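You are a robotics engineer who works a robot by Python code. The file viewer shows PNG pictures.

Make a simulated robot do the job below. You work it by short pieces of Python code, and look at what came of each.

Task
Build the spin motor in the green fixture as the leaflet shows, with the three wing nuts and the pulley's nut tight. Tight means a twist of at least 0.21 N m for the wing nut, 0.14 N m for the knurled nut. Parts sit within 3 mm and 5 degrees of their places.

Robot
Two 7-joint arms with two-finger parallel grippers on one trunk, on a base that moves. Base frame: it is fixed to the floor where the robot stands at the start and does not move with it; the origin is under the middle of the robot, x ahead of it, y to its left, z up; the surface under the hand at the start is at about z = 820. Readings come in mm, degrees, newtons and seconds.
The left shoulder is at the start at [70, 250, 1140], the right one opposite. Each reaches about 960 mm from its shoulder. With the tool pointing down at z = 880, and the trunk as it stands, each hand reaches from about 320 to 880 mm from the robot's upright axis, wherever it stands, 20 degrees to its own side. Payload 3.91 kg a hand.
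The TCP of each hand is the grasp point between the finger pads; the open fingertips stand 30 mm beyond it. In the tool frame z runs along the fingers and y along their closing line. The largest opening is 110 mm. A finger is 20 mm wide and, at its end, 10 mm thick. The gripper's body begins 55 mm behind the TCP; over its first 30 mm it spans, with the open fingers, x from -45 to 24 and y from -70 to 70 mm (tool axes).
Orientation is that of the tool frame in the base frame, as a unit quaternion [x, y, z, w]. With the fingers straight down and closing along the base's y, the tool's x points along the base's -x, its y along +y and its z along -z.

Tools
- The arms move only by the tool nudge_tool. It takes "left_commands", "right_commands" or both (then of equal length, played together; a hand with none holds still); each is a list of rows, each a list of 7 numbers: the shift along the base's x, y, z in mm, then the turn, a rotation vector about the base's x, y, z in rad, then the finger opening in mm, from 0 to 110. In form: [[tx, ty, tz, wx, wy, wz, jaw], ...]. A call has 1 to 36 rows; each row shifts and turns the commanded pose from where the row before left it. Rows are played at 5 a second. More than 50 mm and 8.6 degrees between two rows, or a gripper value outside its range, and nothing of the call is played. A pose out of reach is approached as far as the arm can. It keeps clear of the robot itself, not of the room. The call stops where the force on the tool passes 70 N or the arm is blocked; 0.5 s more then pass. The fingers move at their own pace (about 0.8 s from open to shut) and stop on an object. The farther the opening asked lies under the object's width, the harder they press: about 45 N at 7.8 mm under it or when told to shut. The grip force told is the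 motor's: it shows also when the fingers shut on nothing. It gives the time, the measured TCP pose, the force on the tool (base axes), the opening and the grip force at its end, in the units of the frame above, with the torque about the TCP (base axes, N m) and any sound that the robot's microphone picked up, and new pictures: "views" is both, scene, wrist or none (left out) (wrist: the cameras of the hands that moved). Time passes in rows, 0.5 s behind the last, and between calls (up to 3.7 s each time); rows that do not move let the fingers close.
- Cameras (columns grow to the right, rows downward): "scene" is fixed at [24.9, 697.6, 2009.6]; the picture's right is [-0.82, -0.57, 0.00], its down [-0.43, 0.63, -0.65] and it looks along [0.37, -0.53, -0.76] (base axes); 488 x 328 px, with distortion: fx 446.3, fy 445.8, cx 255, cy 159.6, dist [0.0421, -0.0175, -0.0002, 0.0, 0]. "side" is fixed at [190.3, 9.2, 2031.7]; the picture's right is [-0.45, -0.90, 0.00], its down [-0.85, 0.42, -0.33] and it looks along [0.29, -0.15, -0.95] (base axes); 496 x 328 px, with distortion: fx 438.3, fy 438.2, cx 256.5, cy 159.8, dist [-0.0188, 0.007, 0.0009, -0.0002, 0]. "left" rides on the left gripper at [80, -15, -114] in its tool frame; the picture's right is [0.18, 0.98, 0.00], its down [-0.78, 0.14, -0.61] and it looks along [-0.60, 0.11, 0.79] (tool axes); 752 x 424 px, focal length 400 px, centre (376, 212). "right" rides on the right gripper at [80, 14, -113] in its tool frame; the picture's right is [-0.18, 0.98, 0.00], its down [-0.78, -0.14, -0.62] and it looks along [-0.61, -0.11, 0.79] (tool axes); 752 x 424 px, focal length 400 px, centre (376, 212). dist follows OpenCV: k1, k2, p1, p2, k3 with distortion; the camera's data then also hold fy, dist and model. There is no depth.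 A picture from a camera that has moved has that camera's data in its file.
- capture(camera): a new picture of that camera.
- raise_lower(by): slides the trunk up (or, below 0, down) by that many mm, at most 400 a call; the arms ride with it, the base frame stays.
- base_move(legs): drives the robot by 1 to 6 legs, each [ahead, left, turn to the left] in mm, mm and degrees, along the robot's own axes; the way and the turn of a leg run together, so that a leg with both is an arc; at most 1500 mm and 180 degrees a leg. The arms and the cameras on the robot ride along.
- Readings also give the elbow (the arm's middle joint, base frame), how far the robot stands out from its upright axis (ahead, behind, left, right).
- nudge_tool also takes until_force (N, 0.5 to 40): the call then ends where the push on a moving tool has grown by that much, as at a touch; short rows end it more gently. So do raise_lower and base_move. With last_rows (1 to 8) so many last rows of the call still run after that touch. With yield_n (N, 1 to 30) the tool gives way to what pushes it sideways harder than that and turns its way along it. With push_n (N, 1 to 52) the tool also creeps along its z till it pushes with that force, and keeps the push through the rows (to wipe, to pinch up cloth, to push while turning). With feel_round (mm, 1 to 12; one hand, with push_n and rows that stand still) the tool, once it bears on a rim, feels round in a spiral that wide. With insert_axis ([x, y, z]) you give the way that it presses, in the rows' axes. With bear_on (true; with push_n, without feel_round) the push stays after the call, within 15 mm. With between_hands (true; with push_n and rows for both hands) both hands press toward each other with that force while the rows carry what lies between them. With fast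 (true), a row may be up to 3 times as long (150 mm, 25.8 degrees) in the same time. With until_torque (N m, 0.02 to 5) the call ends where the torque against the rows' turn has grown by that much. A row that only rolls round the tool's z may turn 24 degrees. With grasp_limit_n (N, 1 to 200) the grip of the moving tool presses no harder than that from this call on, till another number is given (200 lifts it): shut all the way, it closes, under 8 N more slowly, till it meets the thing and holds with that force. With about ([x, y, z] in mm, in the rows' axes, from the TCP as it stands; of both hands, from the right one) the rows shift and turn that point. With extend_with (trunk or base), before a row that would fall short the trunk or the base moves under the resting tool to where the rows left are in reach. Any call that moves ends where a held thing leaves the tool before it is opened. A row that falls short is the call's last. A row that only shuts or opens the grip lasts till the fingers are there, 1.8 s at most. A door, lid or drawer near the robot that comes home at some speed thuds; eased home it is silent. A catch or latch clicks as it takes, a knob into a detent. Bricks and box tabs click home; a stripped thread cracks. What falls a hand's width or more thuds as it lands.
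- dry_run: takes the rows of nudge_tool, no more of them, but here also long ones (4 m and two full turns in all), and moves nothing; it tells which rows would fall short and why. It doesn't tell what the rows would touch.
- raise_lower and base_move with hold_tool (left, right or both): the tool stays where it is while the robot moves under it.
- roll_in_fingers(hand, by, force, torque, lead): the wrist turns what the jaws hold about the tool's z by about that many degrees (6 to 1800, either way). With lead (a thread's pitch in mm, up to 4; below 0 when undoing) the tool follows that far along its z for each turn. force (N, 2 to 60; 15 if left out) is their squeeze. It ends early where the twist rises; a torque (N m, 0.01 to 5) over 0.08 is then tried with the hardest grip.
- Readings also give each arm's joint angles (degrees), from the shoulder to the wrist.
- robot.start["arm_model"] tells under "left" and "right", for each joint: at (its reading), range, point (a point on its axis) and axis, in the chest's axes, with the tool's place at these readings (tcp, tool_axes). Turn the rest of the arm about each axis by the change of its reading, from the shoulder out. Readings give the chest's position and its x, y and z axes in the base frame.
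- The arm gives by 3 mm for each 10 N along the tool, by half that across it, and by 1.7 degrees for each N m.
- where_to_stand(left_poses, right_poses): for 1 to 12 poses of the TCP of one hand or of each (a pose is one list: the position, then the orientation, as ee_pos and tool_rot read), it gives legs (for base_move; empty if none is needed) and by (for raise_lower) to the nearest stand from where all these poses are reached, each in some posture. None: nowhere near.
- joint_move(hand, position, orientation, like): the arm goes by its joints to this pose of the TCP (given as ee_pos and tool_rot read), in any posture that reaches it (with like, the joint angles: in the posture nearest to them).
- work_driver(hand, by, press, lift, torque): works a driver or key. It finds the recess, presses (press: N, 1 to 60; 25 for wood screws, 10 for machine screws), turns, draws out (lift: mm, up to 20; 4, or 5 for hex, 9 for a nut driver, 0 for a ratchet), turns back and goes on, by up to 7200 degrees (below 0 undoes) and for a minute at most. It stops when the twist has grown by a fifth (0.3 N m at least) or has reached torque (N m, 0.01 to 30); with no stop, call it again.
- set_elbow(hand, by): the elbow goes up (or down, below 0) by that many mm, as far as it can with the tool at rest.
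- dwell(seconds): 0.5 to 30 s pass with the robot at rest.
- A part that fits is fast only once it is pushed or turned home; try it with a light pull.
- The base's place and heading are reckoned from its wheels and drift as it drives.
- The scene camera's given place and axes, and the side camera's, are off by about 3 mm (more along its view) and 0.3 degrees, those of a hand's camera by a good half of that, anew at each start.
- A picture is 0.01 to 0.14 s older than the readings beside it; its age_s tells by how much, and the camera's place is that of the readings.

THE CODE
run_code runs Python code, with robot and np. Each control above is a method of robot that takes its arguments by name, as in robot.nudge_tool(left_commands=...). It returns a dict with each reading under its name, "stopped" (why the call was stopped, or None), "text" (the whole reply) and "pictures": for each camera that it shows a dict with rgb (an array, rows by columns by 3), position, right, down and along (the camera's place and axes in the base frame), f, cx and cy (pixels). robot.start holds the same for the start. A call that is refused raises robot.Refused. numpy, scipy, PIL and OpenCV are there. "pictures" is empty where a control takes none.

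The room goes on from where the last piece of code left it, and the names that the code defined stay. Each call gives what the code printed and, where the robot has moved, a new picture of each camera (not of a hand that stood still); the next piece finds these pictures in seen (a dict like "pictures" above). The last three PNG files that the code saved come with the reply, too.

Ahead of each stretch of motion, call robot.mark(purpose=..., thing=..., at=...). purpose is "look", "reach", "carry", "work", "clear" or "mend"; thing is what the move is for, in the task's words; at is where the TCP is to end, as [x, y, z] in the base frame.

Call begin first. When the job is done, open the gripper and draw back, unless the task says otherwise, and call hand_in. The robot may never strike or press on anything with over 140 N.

Request:
begin()

```text
The code runs in /workdir/runs/start0.
time_s: 0.0
left_ee_pos: [578.3, 1.2, 1097.4]
left_tool_rot: [0.0, 1.0, -0.001, 0.0]
left_ft_force: [-0.2, 0.0, -0.9]
left_moment: [-0.03, -0.01, 0.01]
left_finger_gap: 109.8
left_grip_force: 0.0
left_joint angles: [94.6, 15.2, -74.1, 88.0, -86.1, 107.1, -105.9]
left_elbow: [459.4, 335.5, 1177.7]
right_ee_pos: [454.1, -358.3, 1096.2]
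right_tool_rot: [0.0, 1.0, 0.0, 0.0]
right_ft_force: [0.2, -0.2, -0.3]
right_moment: [-0.04, 0.0, 0.0]
right_finger_gap: 110.2
right_grip_force: 0.0
right_joint angles: [81.3, 67.4, -54.7, 119.6, -78.9, 115.2, -126.4]
right_elbow: [239.0, -611.6, 1127.7]
trunk travel left (down, up): [-575.0, 365.0]
robot x, y, heading: [2.1, -0.3, 0.1]
stands out: [626.0, 290.0, 411.0, 696.0]
chest position: [3.2, -1.4, 1140.1]
chest axes: [[1.0, 0.0, -0.0019], [0.0, 1.0, 0.0007], [0.0019, -0.0007, 1.0]]
at 0 s; pictures: scene, right, left, side
```

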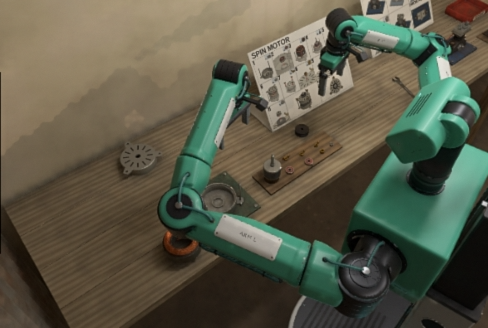

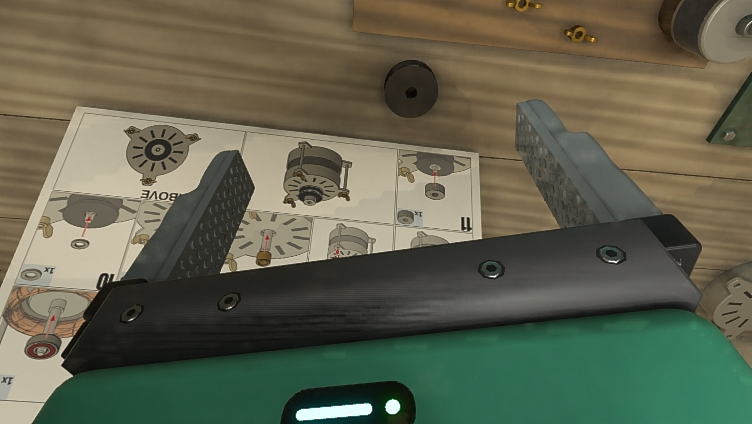

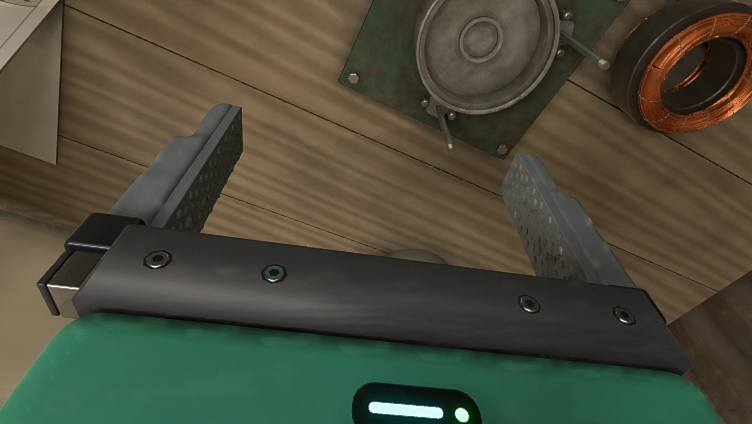

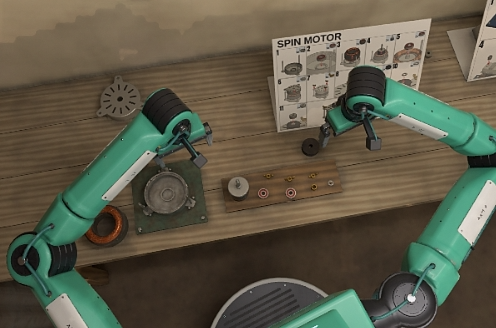

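```python
import numpy as np, cv2
from PIL import Image
print(robot.start.keys())
P=robot.start['pictures']
for k,v in P.items():
    print(k,{a:(b if a!='rgb' else b.shape) for a,b in v.items()})
print(robot.start['arm_model'])
def up(img,box,s,name):
    x0,y0,x1,y1=box
    im=Image.fromarray(img[y0:y1,x0:x1]).resize((int((x1-x0)*s),int((y1-y0)*s)),Image.LANCZOS)
    im.save(name)
up(P['side']['rgb'],(260,10,445,145),6,'a.png')
up(P['side']['rgb'],(70,60,360,260),5,'b.png')
up(P['scene']['rgb'],(100,10,380,280),5,'c.png')
```

```text
dict_keys(['stopped', 'text', 'time_s', 'left_ee_pos', 'left_tool_rot', 'left_ft_force', 'left_moment', 'left_finger_gap', 'left_grip_force', 'left_joint angles', 'left_elbow', 'right_ee_pos', 'right_tool_rot', 'right_ft_force', 'right_moment', 'right_finger_gap', 'right_grip_force', 'right_joint angles', 'right_elbow', 'trunk travel left (down, up)', 'robot x, y, heading', 'stands out', 'chest position', 'chest axes', 'pictures', 'arm_model'])
scene {'position': array([  24.9,  697.6, 2009.6]), 'right': array([-0.8226, -0.5687,  0.    ]), 'down': array([-0.4333,  0.6267, -0.6477]), 'along': array([ 0.3683, -0.5328, -0.7619]), 'f': 446.3, 'cx': 255.0, 'cy': 159.6, 'fy': 445.8, 'dist': array([ 0.0421, -0.0175, -0.0002,  0.    ,  0.    ]), 'model': 'radial', 'age_s': 0.045, 'rgb': (328, 488, 3)}
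right {'position': array([ 373.9, -344. , 1209.8]), 'right': array([ 1.794e-01,  9.837e-01, -4.000e-04]), 'down': array([ 0.7757, -0.1412,  0.6151]), 'along': array([ 0.6051, -0.1107, -0.7884]), 'f': 399.6, 'cx': 376.0, 'cy': 212.0, 'age_s': 0.028, 'rgb': (424, 752, 3)}
left {'position': array([ 497.4,  -13.2, 1211.1]), 'right': array([-1.779e-01,  9.841e-01,  5.000e-04]), 'down': array([0.776 , 0.1399, 0.6152]), 'along': array([ 0.6052,  0.1099, -0.7885]), 'f': 399.6, 'cx': 376.0, 'cy': 212.0, 'age_s': 0.019, 'rgb': (424, 752, 3)}
side {'position': array([ 190.3,    9.2, 2031.7]), 'right': array([-0.4454, -0.8953,  0.    ]), 'down': array([-0.8465,  0.4211, -0.3259]), 'along': array([ 0.2918, -0.1452, -0.9454]), 'f': 438.3, 'cx': 256.5, 'cy': 159.8, 'fy': 438.2, 'dist': array([-0.0188,  0.007 ,  0.0009, -0.0002,  0.    ]), 'model': 'radial', 'age_s': 0.037, 'rgb': (328, 496, 3)}
{'left': {'at': [94.56, 15.18, -74.15, 88.04, -86.07, 107.14, -105.92], 'range': [[-66.0, 170.0], [-23.0, 147.0], [-147.0, 147.0], [2.0, 144.0], [-164.0, 164.0], [-115.0, 115.0], [-172.0, 172.0]], 'point': [[67.9, 175.2, -0.9], [67.9, 250.8, -1.0], [183.3, 282.2, 8.4], [457.2, 337.0, 36.2], [507.2, 234.1, 72.6], [573.1, 3.0, 147.1], [573.3, 2.9, 92.1]], 'axis': [[0.0, -1.0, 0.0007], [-0.0814, 0.0007, 0.9967], [-0.9619, -0.262, -0.0784], [0.1496, -0.2643, -0.9528], [-0.2617, 0.9187, -0.2959], [0.9615, 0.2748, 0.0028], [-0.0031, 0.0005, 1.0]], 'slides': [False, False, False, False, False, False, False], 'tcp': [573.7, 2.9, -42.9], 'tool_axes': [[-1.0, -0.0006, -0.0031], [-0.0006, 1.0, -0.0005], [0.0031, -0.0005, -1.0]]}, 'right': {'at': [81.29, 67.41, -54.75, 119.57, -78.93, 115.16, -126.43], 'range': [[-66.0, 170.0], [-23.0, 147.0], [-147.0, 147.0], [2.0, 144.0], [-164.0, 164.0], [-115.0, 115.0],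 [-172.0, 172.0]], 'point': [[67.9, -173.6, -0.7], [67.9, -249.2, -0.6], [113.4, -360.0, -7.5], [236.4, -612.3, -14.2], [314.7, -539.0, 39.8], [449.6, -355.6, 147.0], [449.7, -355.7, 92.0]], 'axis': [[0.0, -1.0, 0.0007], [-0.1496, -0.0007, -0.9887], [0.3797, -0.9233, -0.0568], [-0.4047, -0.2211, 0.8873], [0.5361, 0.7287, 0.4261], [-0.8047, 0.5937, -0.0028], [0.0029, -0.0008, -1.0]], 'slides': [False, False, False, False, False, False, False], 'tcp': [450.1, -355.8, -43.0], 'tool_axes': [[-1.0, -0.0002, -0.0029], [-0.0002, 1.0, -0.0008], [0.0029, -0.0008, -1.0]]}}
at 0 s; pictures: a.png, b.png, c.png
```

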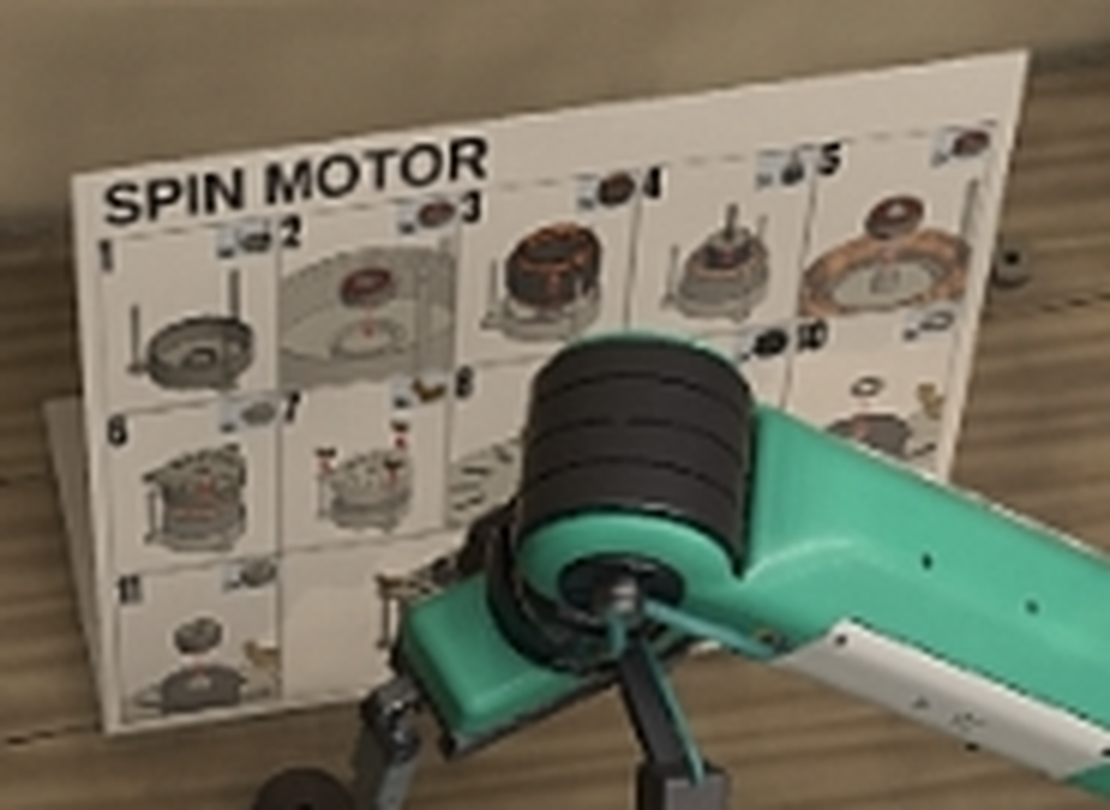

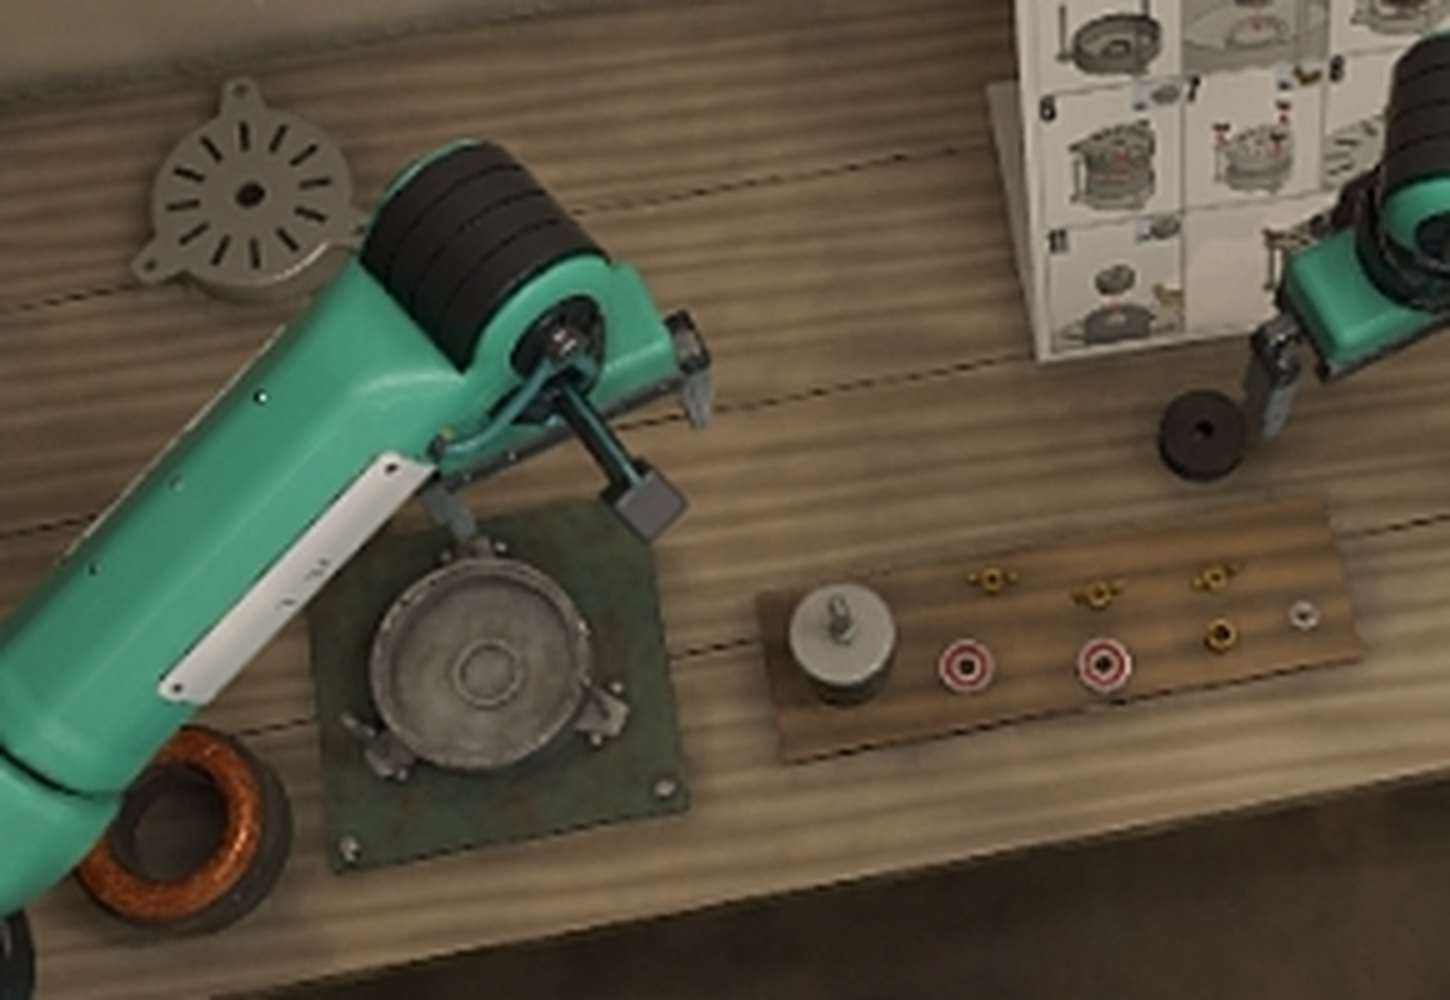

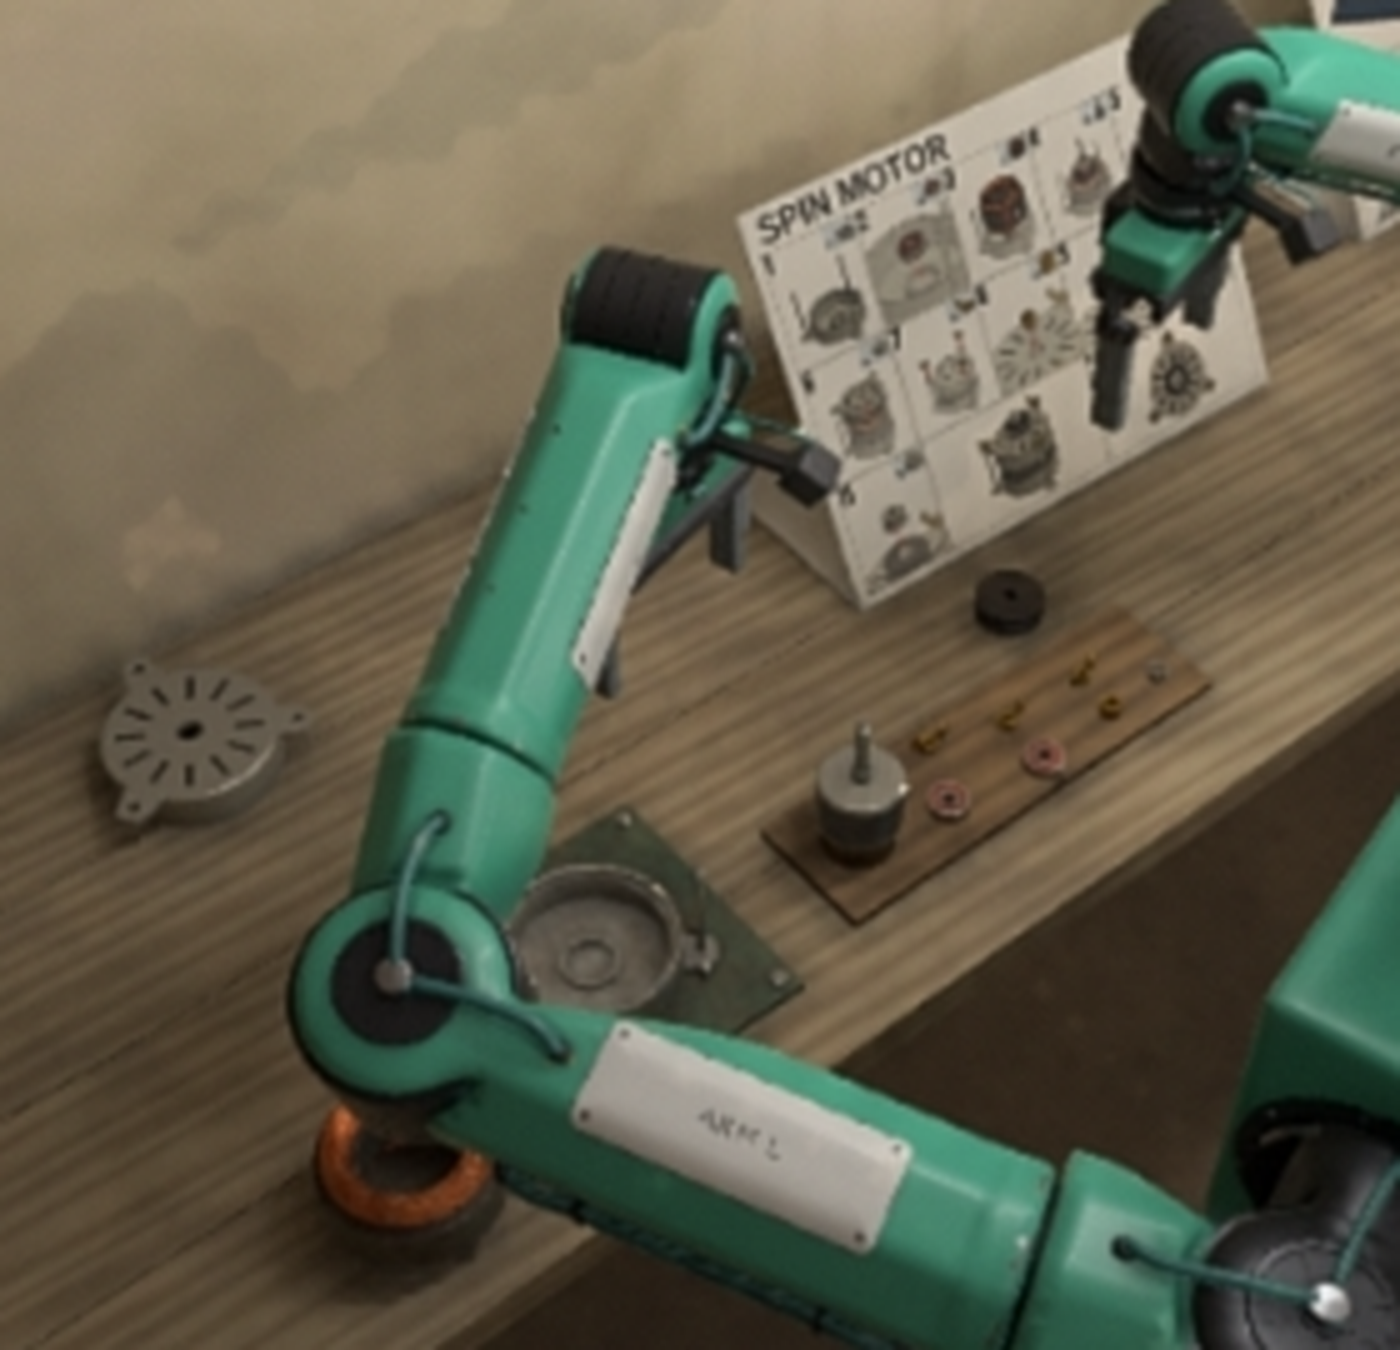

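```python
r=P['right']['rgb']
im=Image.fromarray(r[90:424,0:500]).rotate(180).resize((1750,1169),Image.LANCZOS); im.save('a.png')
up(P['left']['rgb'],(320,0,752,200),4,'b.png')
up(P['right']['rgb'],(340,0,752,160),4,'c.png')
```

```text
at 0 s; pictures: a.png, b.png, c.png
```

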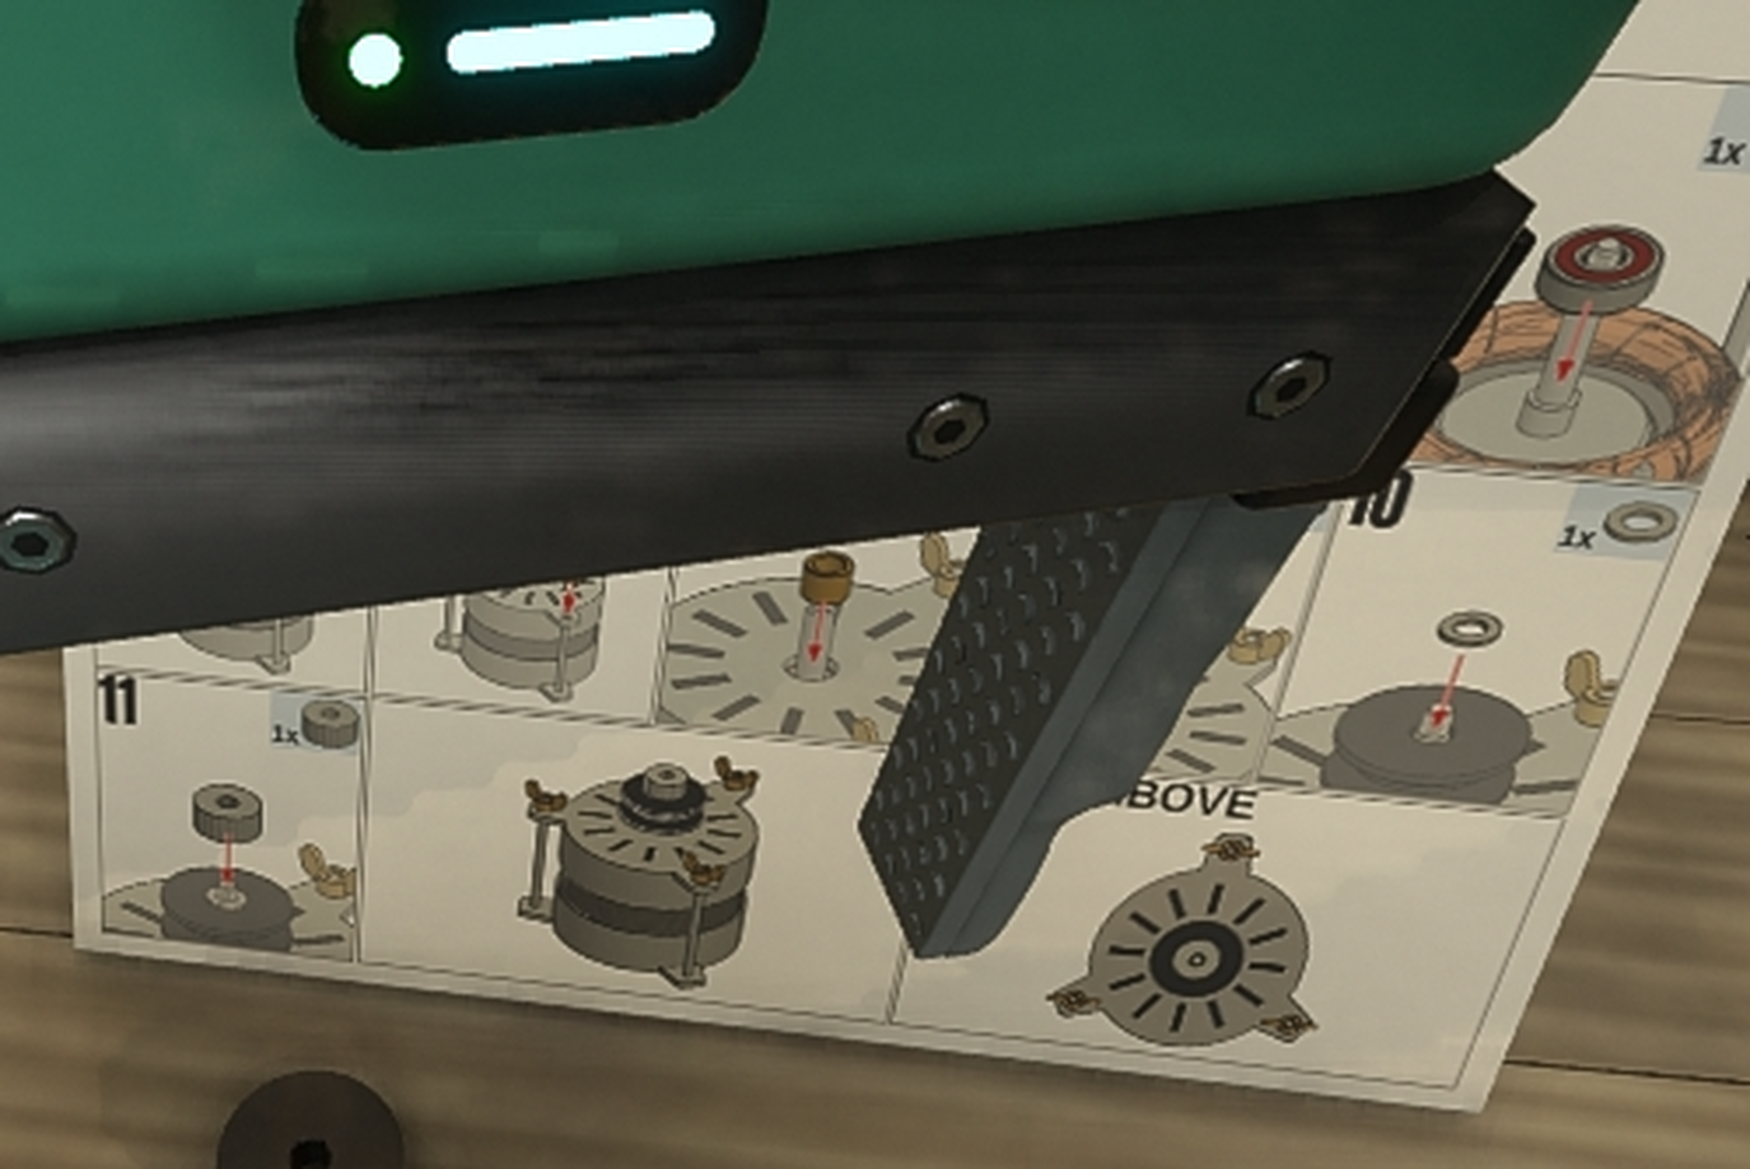

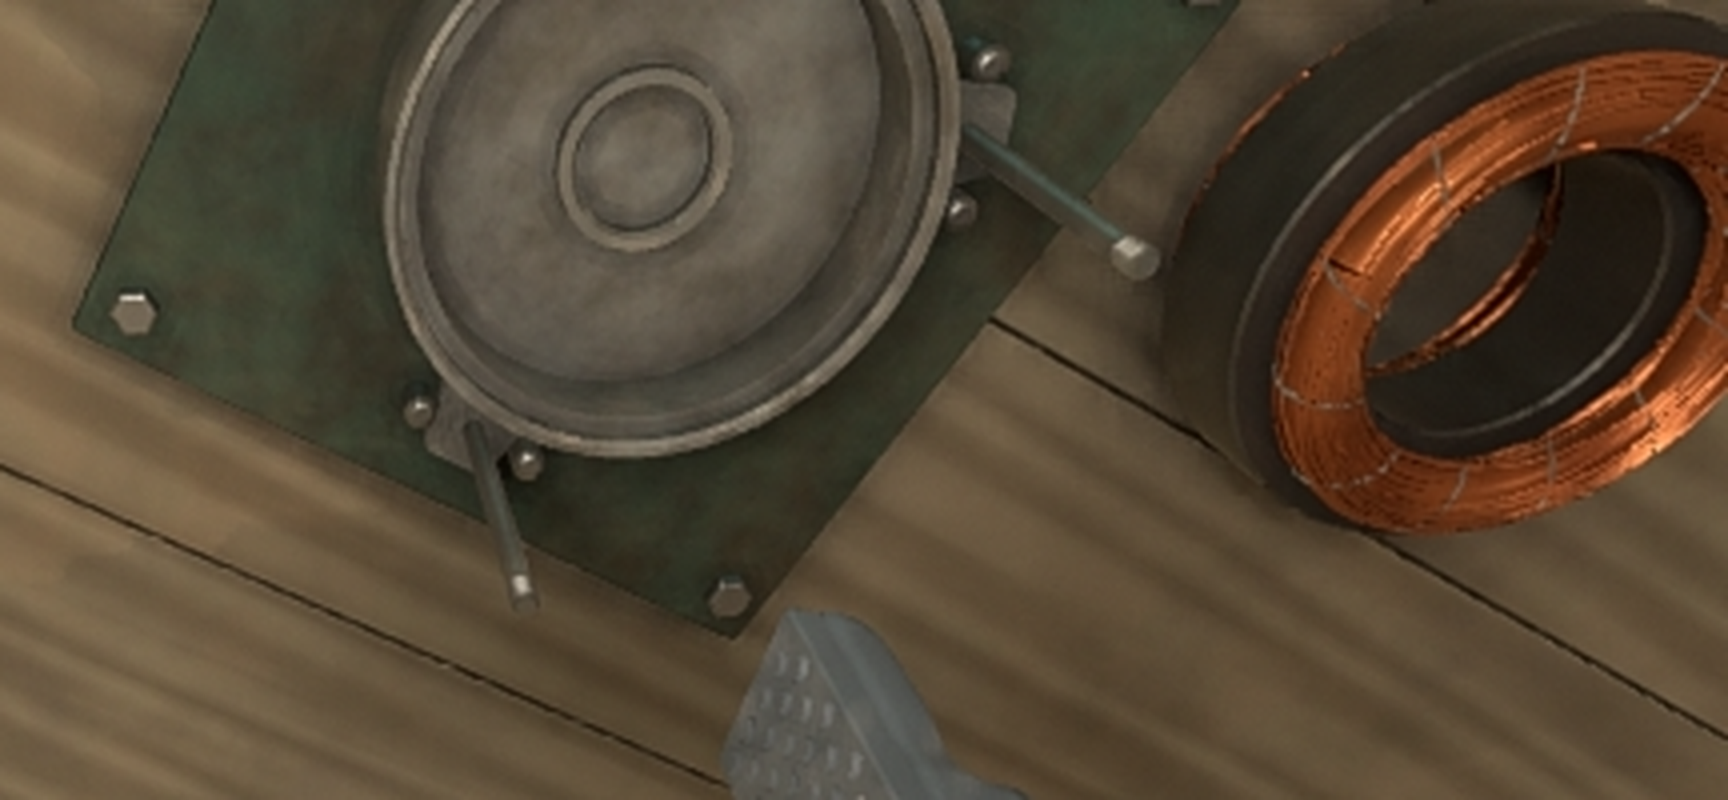

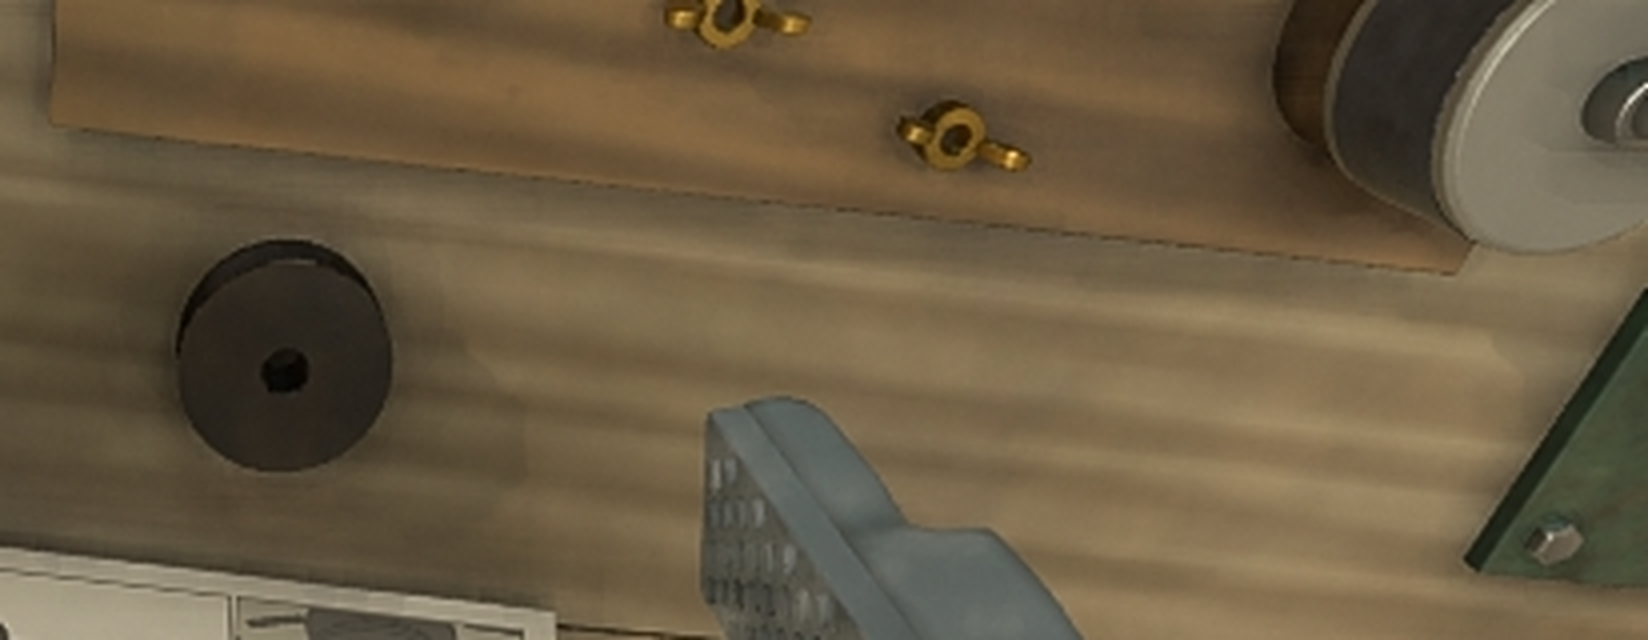

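```python
def cap(cam,n=1):
    ims=[]
    for i in range(n):
        r=robot.capture(camera=cam)
        p=r['pictures'][cam]; ims.append(p['rgb'].astype(float))
    p=dict(p); p['rgb']=np.clip(np.mean(ims,0),0,255).astype(np.uint8)
    return p
S0=cap('side',4); C0=cap('scene',4)
up(S0['rgb'],(0,0,496,328),3.5,'a.png')
up(C0['rgb'],(0,0,488,328),3.5,'b.png')
up(S0['rgb'],(396,0,496,100),10,'c.png')
```

```text
at 0 s; pictures: a.png, b.png, c.png
```

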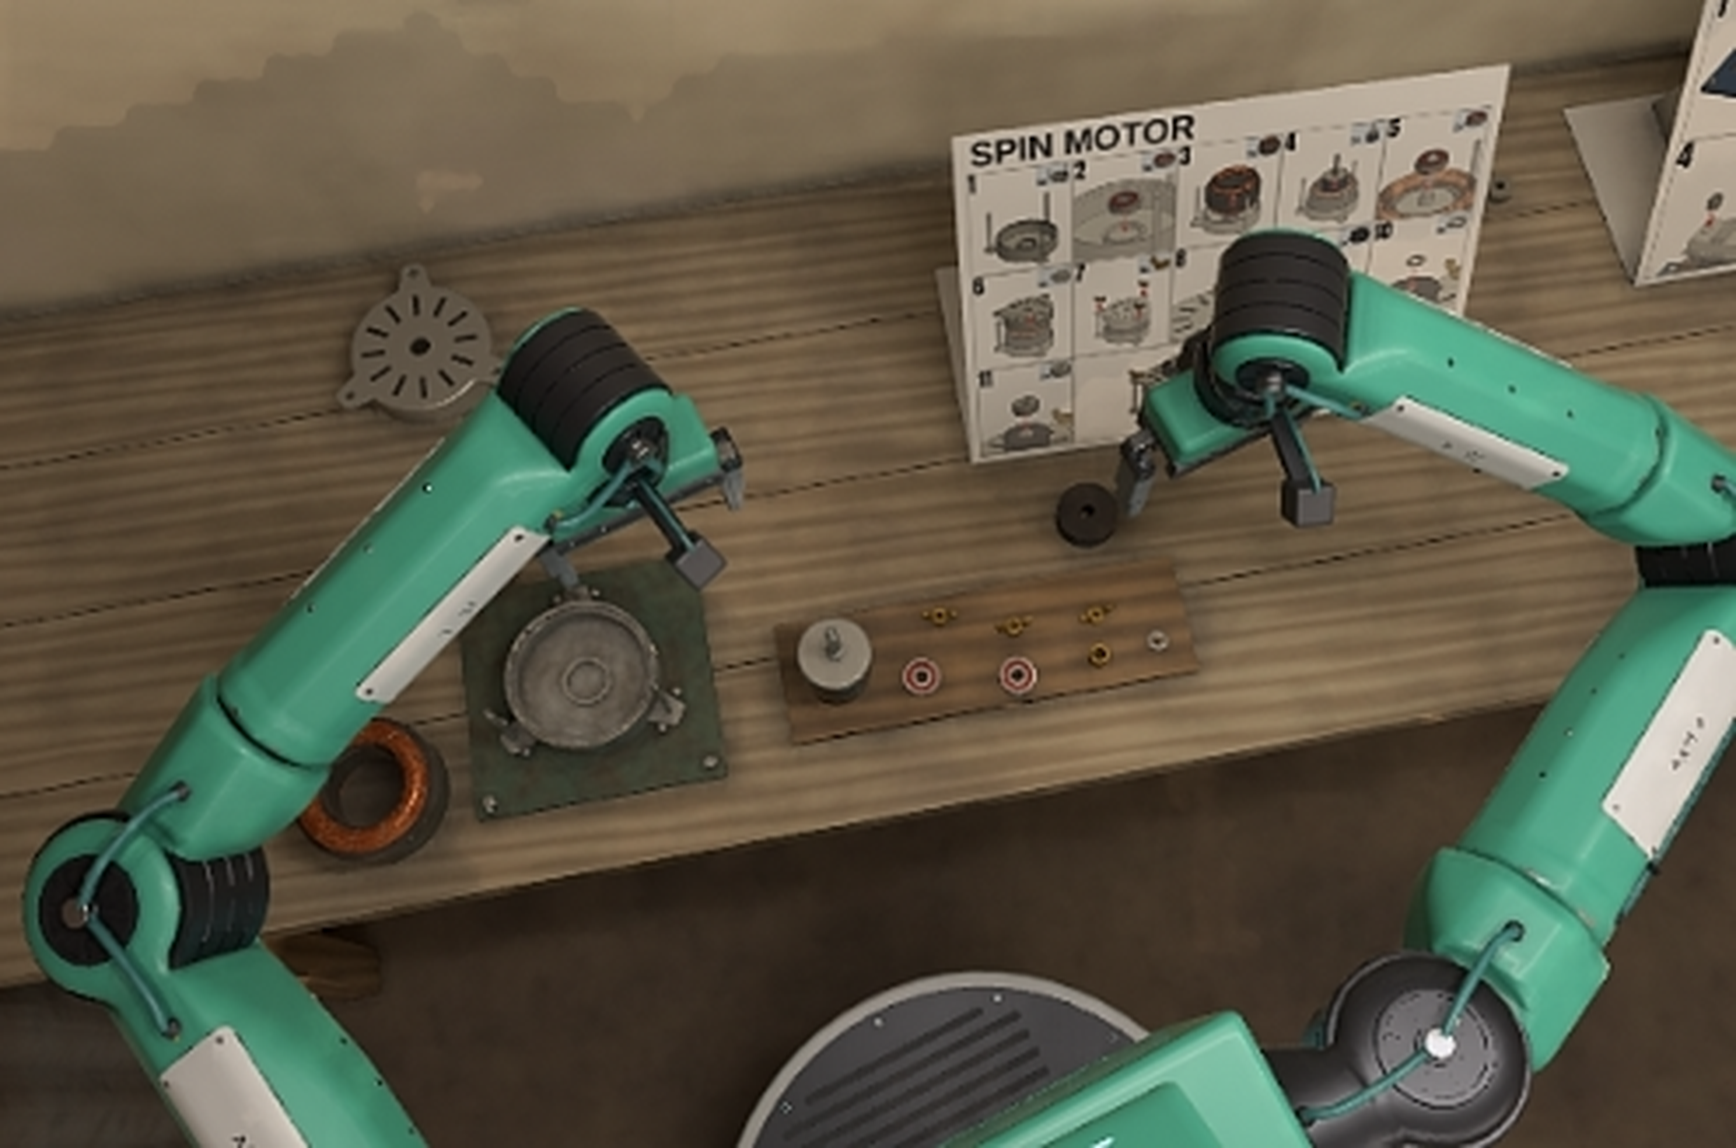

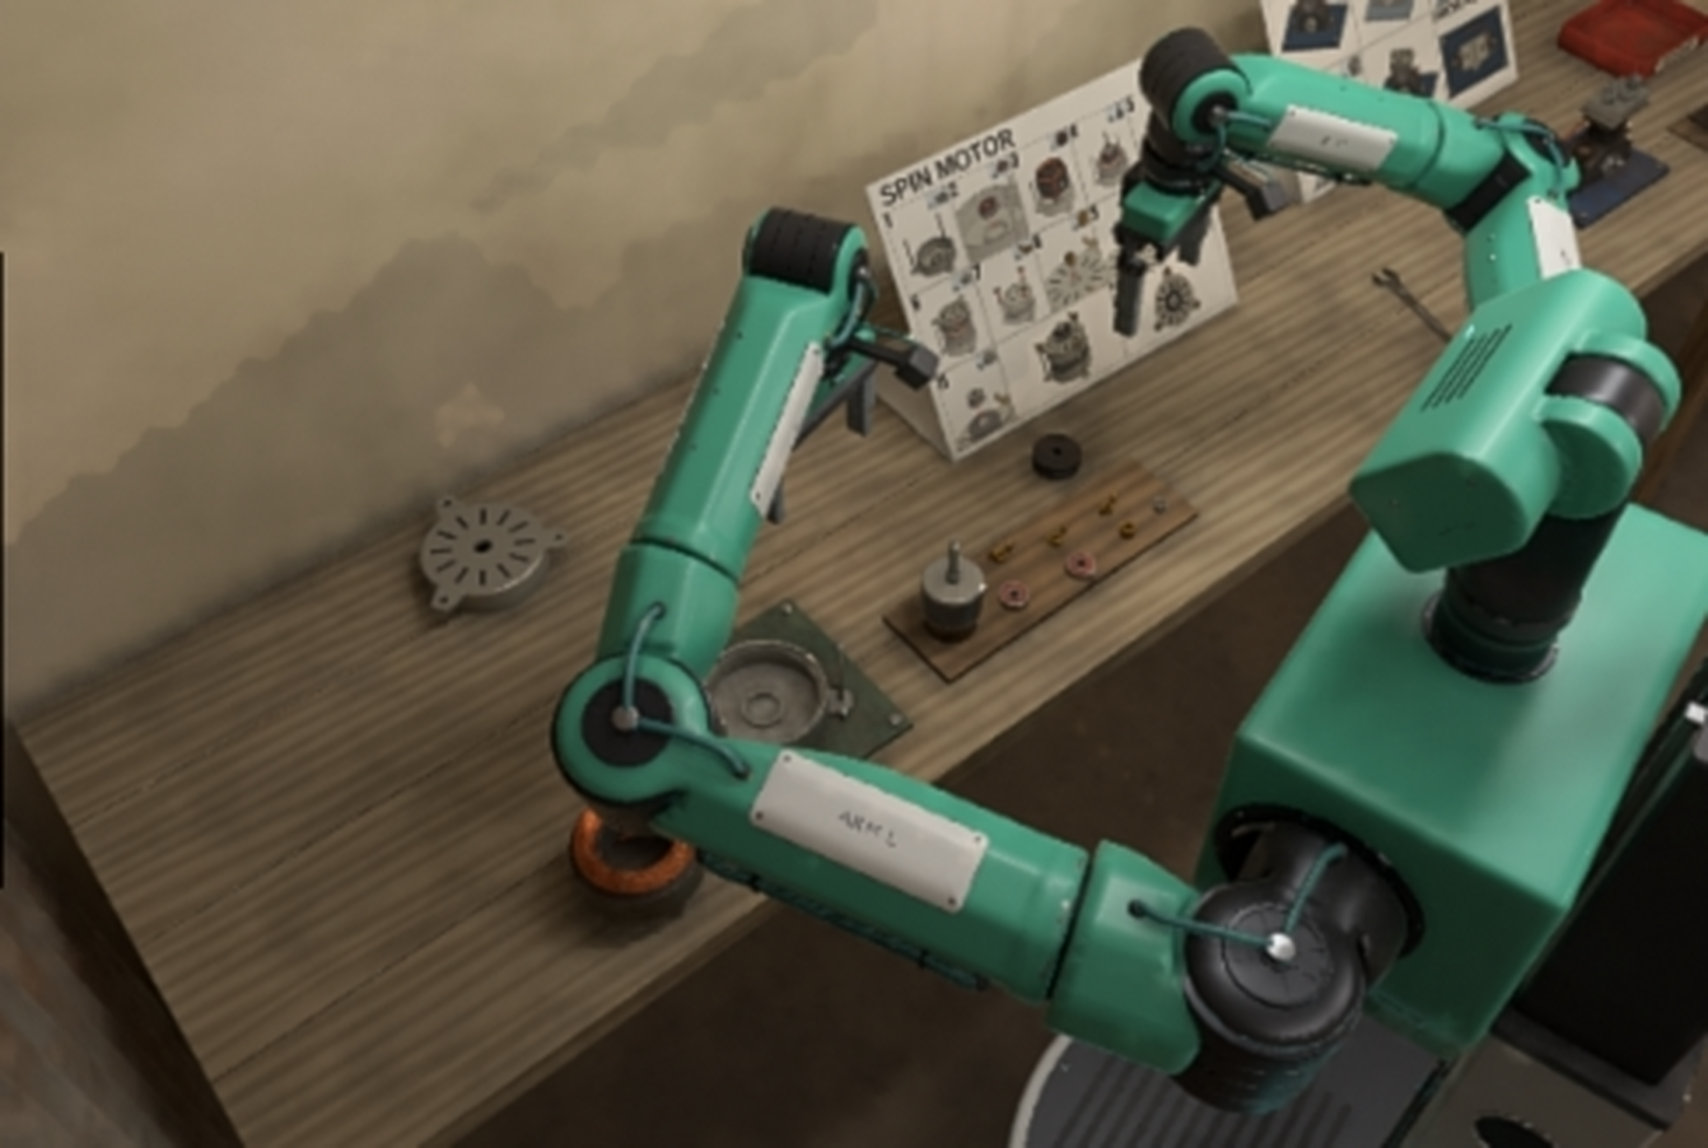

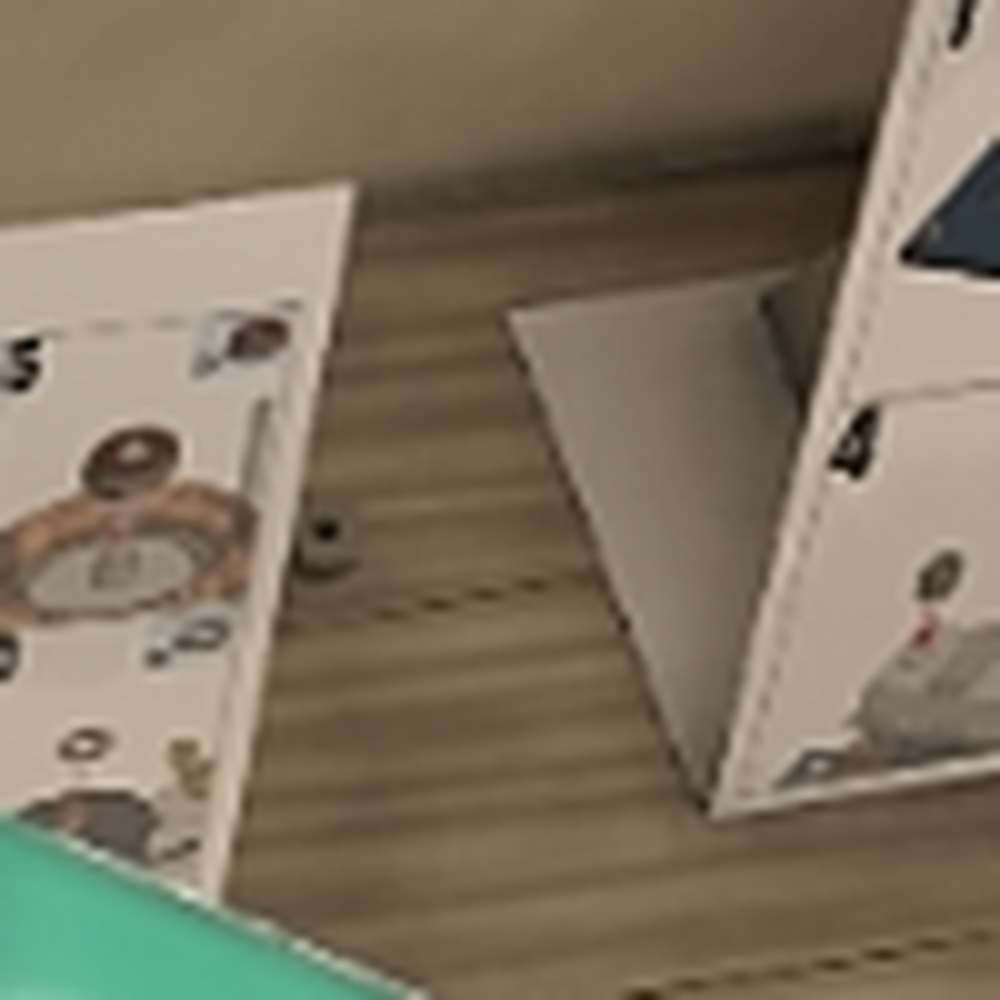

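```python
from scipy.spatial.transform import Rotation as Rot
from scipy.optimize import least_squares
np.set_printoptions(precision=2,suppress=True,linewidth=150)
def Kd(p):
    K=np.array([[p['f'],0,p['cx']],[0,p.get('fy',p['f']),p['cy']],[0,0,1.]])
    d=np.array(p.get('dist',np.zeros(5)),float)
    return K,d
def Rc(p):
    R=np.array([p['right'],p['down'],p['along']],float)
    u,s,vt=np.linalg.svd(R); return u@vt
# pixel convention: u,v continuous with pixel centres at +0.5 (as in crops); PO subtracted before the model
PO=0.0
def ray(p,u,v):
    K,d=Kd(p)
    x=cv2.undistortPoints(np.array([[[u-PO,v-PO]]],float),K,d)[0,0]
    w=Rc(p).T@np.array([x[0],x[1],1.]); return np.array(p['position'],float),w/np.linalg.norm(w)
def onz(p,u,v,z):
    o,w=ray(p,u,v); return o+w*(z-o[2])/w[2]
def proj(p,X):
    X=np.atleast_2d(np.array(X,float)); K,d=Kd(p)
    Y=(X-np.array(p['position']))@Rc(p).T
    q=cv2.projectPoints(Y,np.zeros(3),np.zeros(3),K,d)[0][:,0]
    return q+PO
def tri(obs):
    A=np.zeros((3,3));b=np.zeros(3);rs=[]
    for p,u,v in obs:
        o,w=ray(p,u,v);M=np.eye(3)-np.outer(w,w);A+=M;b+=M@o;rs.append((o,M))
    X=np.linalg.solve(A,b)
    return X,[round(float(np.linalg.norm(M@(X-o))),2) for o,M in rs]
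L0=P['left'];R0=P['right']
def s(u,v): return (S0,u/3.5,v/3.5)
def c(u,v): return (C0,u/3.5,v/3.5)
pts={'pulley':[s(1087,511),c(1057,452),(R0,340+284/4,371/4)],
'brgA':[s(921,676),c(1014,594)],'brgB':[s(1017,675),c(1081,564)],
'w1':[s(939,615),c(1001,551),(R0,340+956/4,138/4)],'w2':[s(1014,625),c(1058,538),(R0,340+728/4,14/4)],'w3':[s(1095,614),c(1108,505)],
'spacer':[s(1099,653),c(1128,528)],'washer':[s(1158,640),c(1160,505)],
'shafttop':[s(831,632),c(955,545)],'cover':[s(421,346),c(483,546)],
'seat':[s(586,679),c(763,708),(L0,320+644/4,158/4)],
'boltFR':[s(710,762),c(896,719)],'boltBR':[c(788,608),(L0,320+134/4,313/4),(R0,340+1555/4,540/4)],
'leafBL':[s(972,462),c(952,461),(R0,340+556/4,612/4)],'leafTL':[s(952,138),c(866,187)],
'tray1':[s(793,742),c(948,681)],'tray2':[s(1199,671),c(1197,515)],'tray3':[s(775,625),c(884,620),(R0,340+1455/4,272/4)],
}
for k,o in pts.items(): print(k,*tri(o))
print('nut',onz(S0,396+32.6,53,832), onz(S0,396+32.6,53,820))
print('leafBR',onz(R0,500-1482/3.5,424-1110/3.5,820))
print('leaf2 base',onz(S0,396+51,31.7,821),onz(S0,396+71.5,82,821))
print('leafTR',onz(S0,396+35.6,18.2,1060))
print('wall',onz(S0,396+36,20,820),onz(S0,0,320/3.5,820),onz(S0,900/3.5,178/3.5,820))
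print('front',onz(S0,300/3.5,930/3.5,820),onz(S0,1500/3.5,705/3.5,820))
print('stator',onz(S0,362/3.5,787/3.5,880),onz(C0,632/3.5,845/3.5,880))
```

```text
pulley [ 526.87 -335.76  839.65] [2.1, 5.13, 4.63]
brgA [ 462.53 -144.79  847.65] [2.98, 2.98]
brgB [ 428.89 -213.53  848.12] [2.75, 2.75]
w1 [ 500.81 -184.84  841.89] [2.76, 5.88, 5.14]
w2 [ 466.26 -234.74  839.58] [1.63, 3.98, 3.8]
w3 [ 444.54 -292.62  852.27] [2.47, 2.47]
spacer [ 415.15 -281.07  847.4 ] [2.06, 2.06]
washer [ 404.58 -329.64  843.83] [2.5, 2.5]
shafttop [497.12 -87.29 951.7 ] [2.14, 2.14]
cover [908.52 107.87 862.53] [4.85, 4.85]
seat [578.38  95.03 844.75] [1.42, 4.76, 3.34]
boltFR [476.1   34.21 840.04] [3.2, 3.2]
boltBR [634.86 -13.25 831.81] [6.26, 3.43, 4.49]
leafBL [ 613.93 -272.06  827.05] [1.69, 7.0, 5.45]
leafTL [ 749.66 -310.48 1096.89] [2.9, 2.9]
tray1 [462.76 -31.24 834.56] [3.21, 3.21]
tray2 [ 370.29 -349.66  831.73] [3.52, 3.52]
tray3 [556.03 -60.28 827.03] [0.23, 2.87, 2.77]
nut [ 638.65 -824.44  832.  ] [ 643.14 -832.78  820.  ]
leafBR [ 483.27 -676.65  820.  ]
leaf2 base [ 683.57 -931.88  821.  ] [ 500.77 -882.84  821.  ]
leafTR [ 639.49 -733.59 1060.  ]
wall [ 743.9  -914.21  820.  ] [1121.51  436.98  820.  ] [ 894.06 -343.25  820.  ]
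front [498.79 372.04 820.  ] [ 234.83 -558.75  820.  ]
stator [563.25 276.6  880.  ] [571.17 282.69 880.  ]
at 0 s; pictures: none, as the robot has not moved
```

```python
def Rdown(yaw):  # tool pointing down, yaw (deg) about base z from the start orientation
    return Rot.from_euler('z',yaw,degrees=True)*Rot.from_quat([0,1,0,0])
def pose(x,y,z,yaw=0): return [x,y,z]+list(Rdown(yaw).as_quat())
r=robot.where_to_stand(left_poses=[pose(908,108,870),pose(565,278,880),pose(578,95,1050)],right_poses=[pose(640,-826,852,-16),pose(405,-330,860),pose(462,-145,865),pose(578,95,870),pose(578,95,1050),pose(527,-336,860)])
print(r['text'])
for z in (0,100,150): print('base front',z,onz(S0,975/3.5,972/3.5,z),onz(S0,740/3.5,1140/3.5,z),onz(S0,1150/3.5,1040/3.5,z))
for z in (0,200,400): print('leg',z,onz(S0,375/3.5,975/3.5,z))
print('chest corner',tri([s(1240,1015),c(1375,527)]), tri([s(1240,1015),c(1240,735)]))
print(onz(S0,1240/3.5,1015/3.5,1230),onz(C0,1240/3.5,735/3.5,1230))
```

```text
legs: [[300.0, 0.0, 0.0]]
by: 200.0
base front 0 [ 271.73 -142.09    0.  ] [221.94 212.08   0.  ] [  98.65 -302.08    0.  ]
base front 100 [ 267.73 -134.64  100.  ] [220.39 202.09 100.  ] [ 103.16 -286.76  100.  ]
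base front 150 [ 265.72 -130.92  150.  ] [219.61 197.1  150.  ] [ 105.41 -279.1   150.  ]
leg 0 [610.93 549.74   0.  ]
leg 200 [569.53 496.53 200.  ]
leg 400 [528.12 443.32 400.  ]
chest corner (array([ 156.17, -180.35, 1105.05]), [19.76, 19.76]) (array([ 176.19, -236.63,  730.88]), [66.25, 66.25])
[ 144.38 -160.03 1230.  ] [ 152.73  148.3  1230.  ]
at 0 s; pictures: scene, side
```

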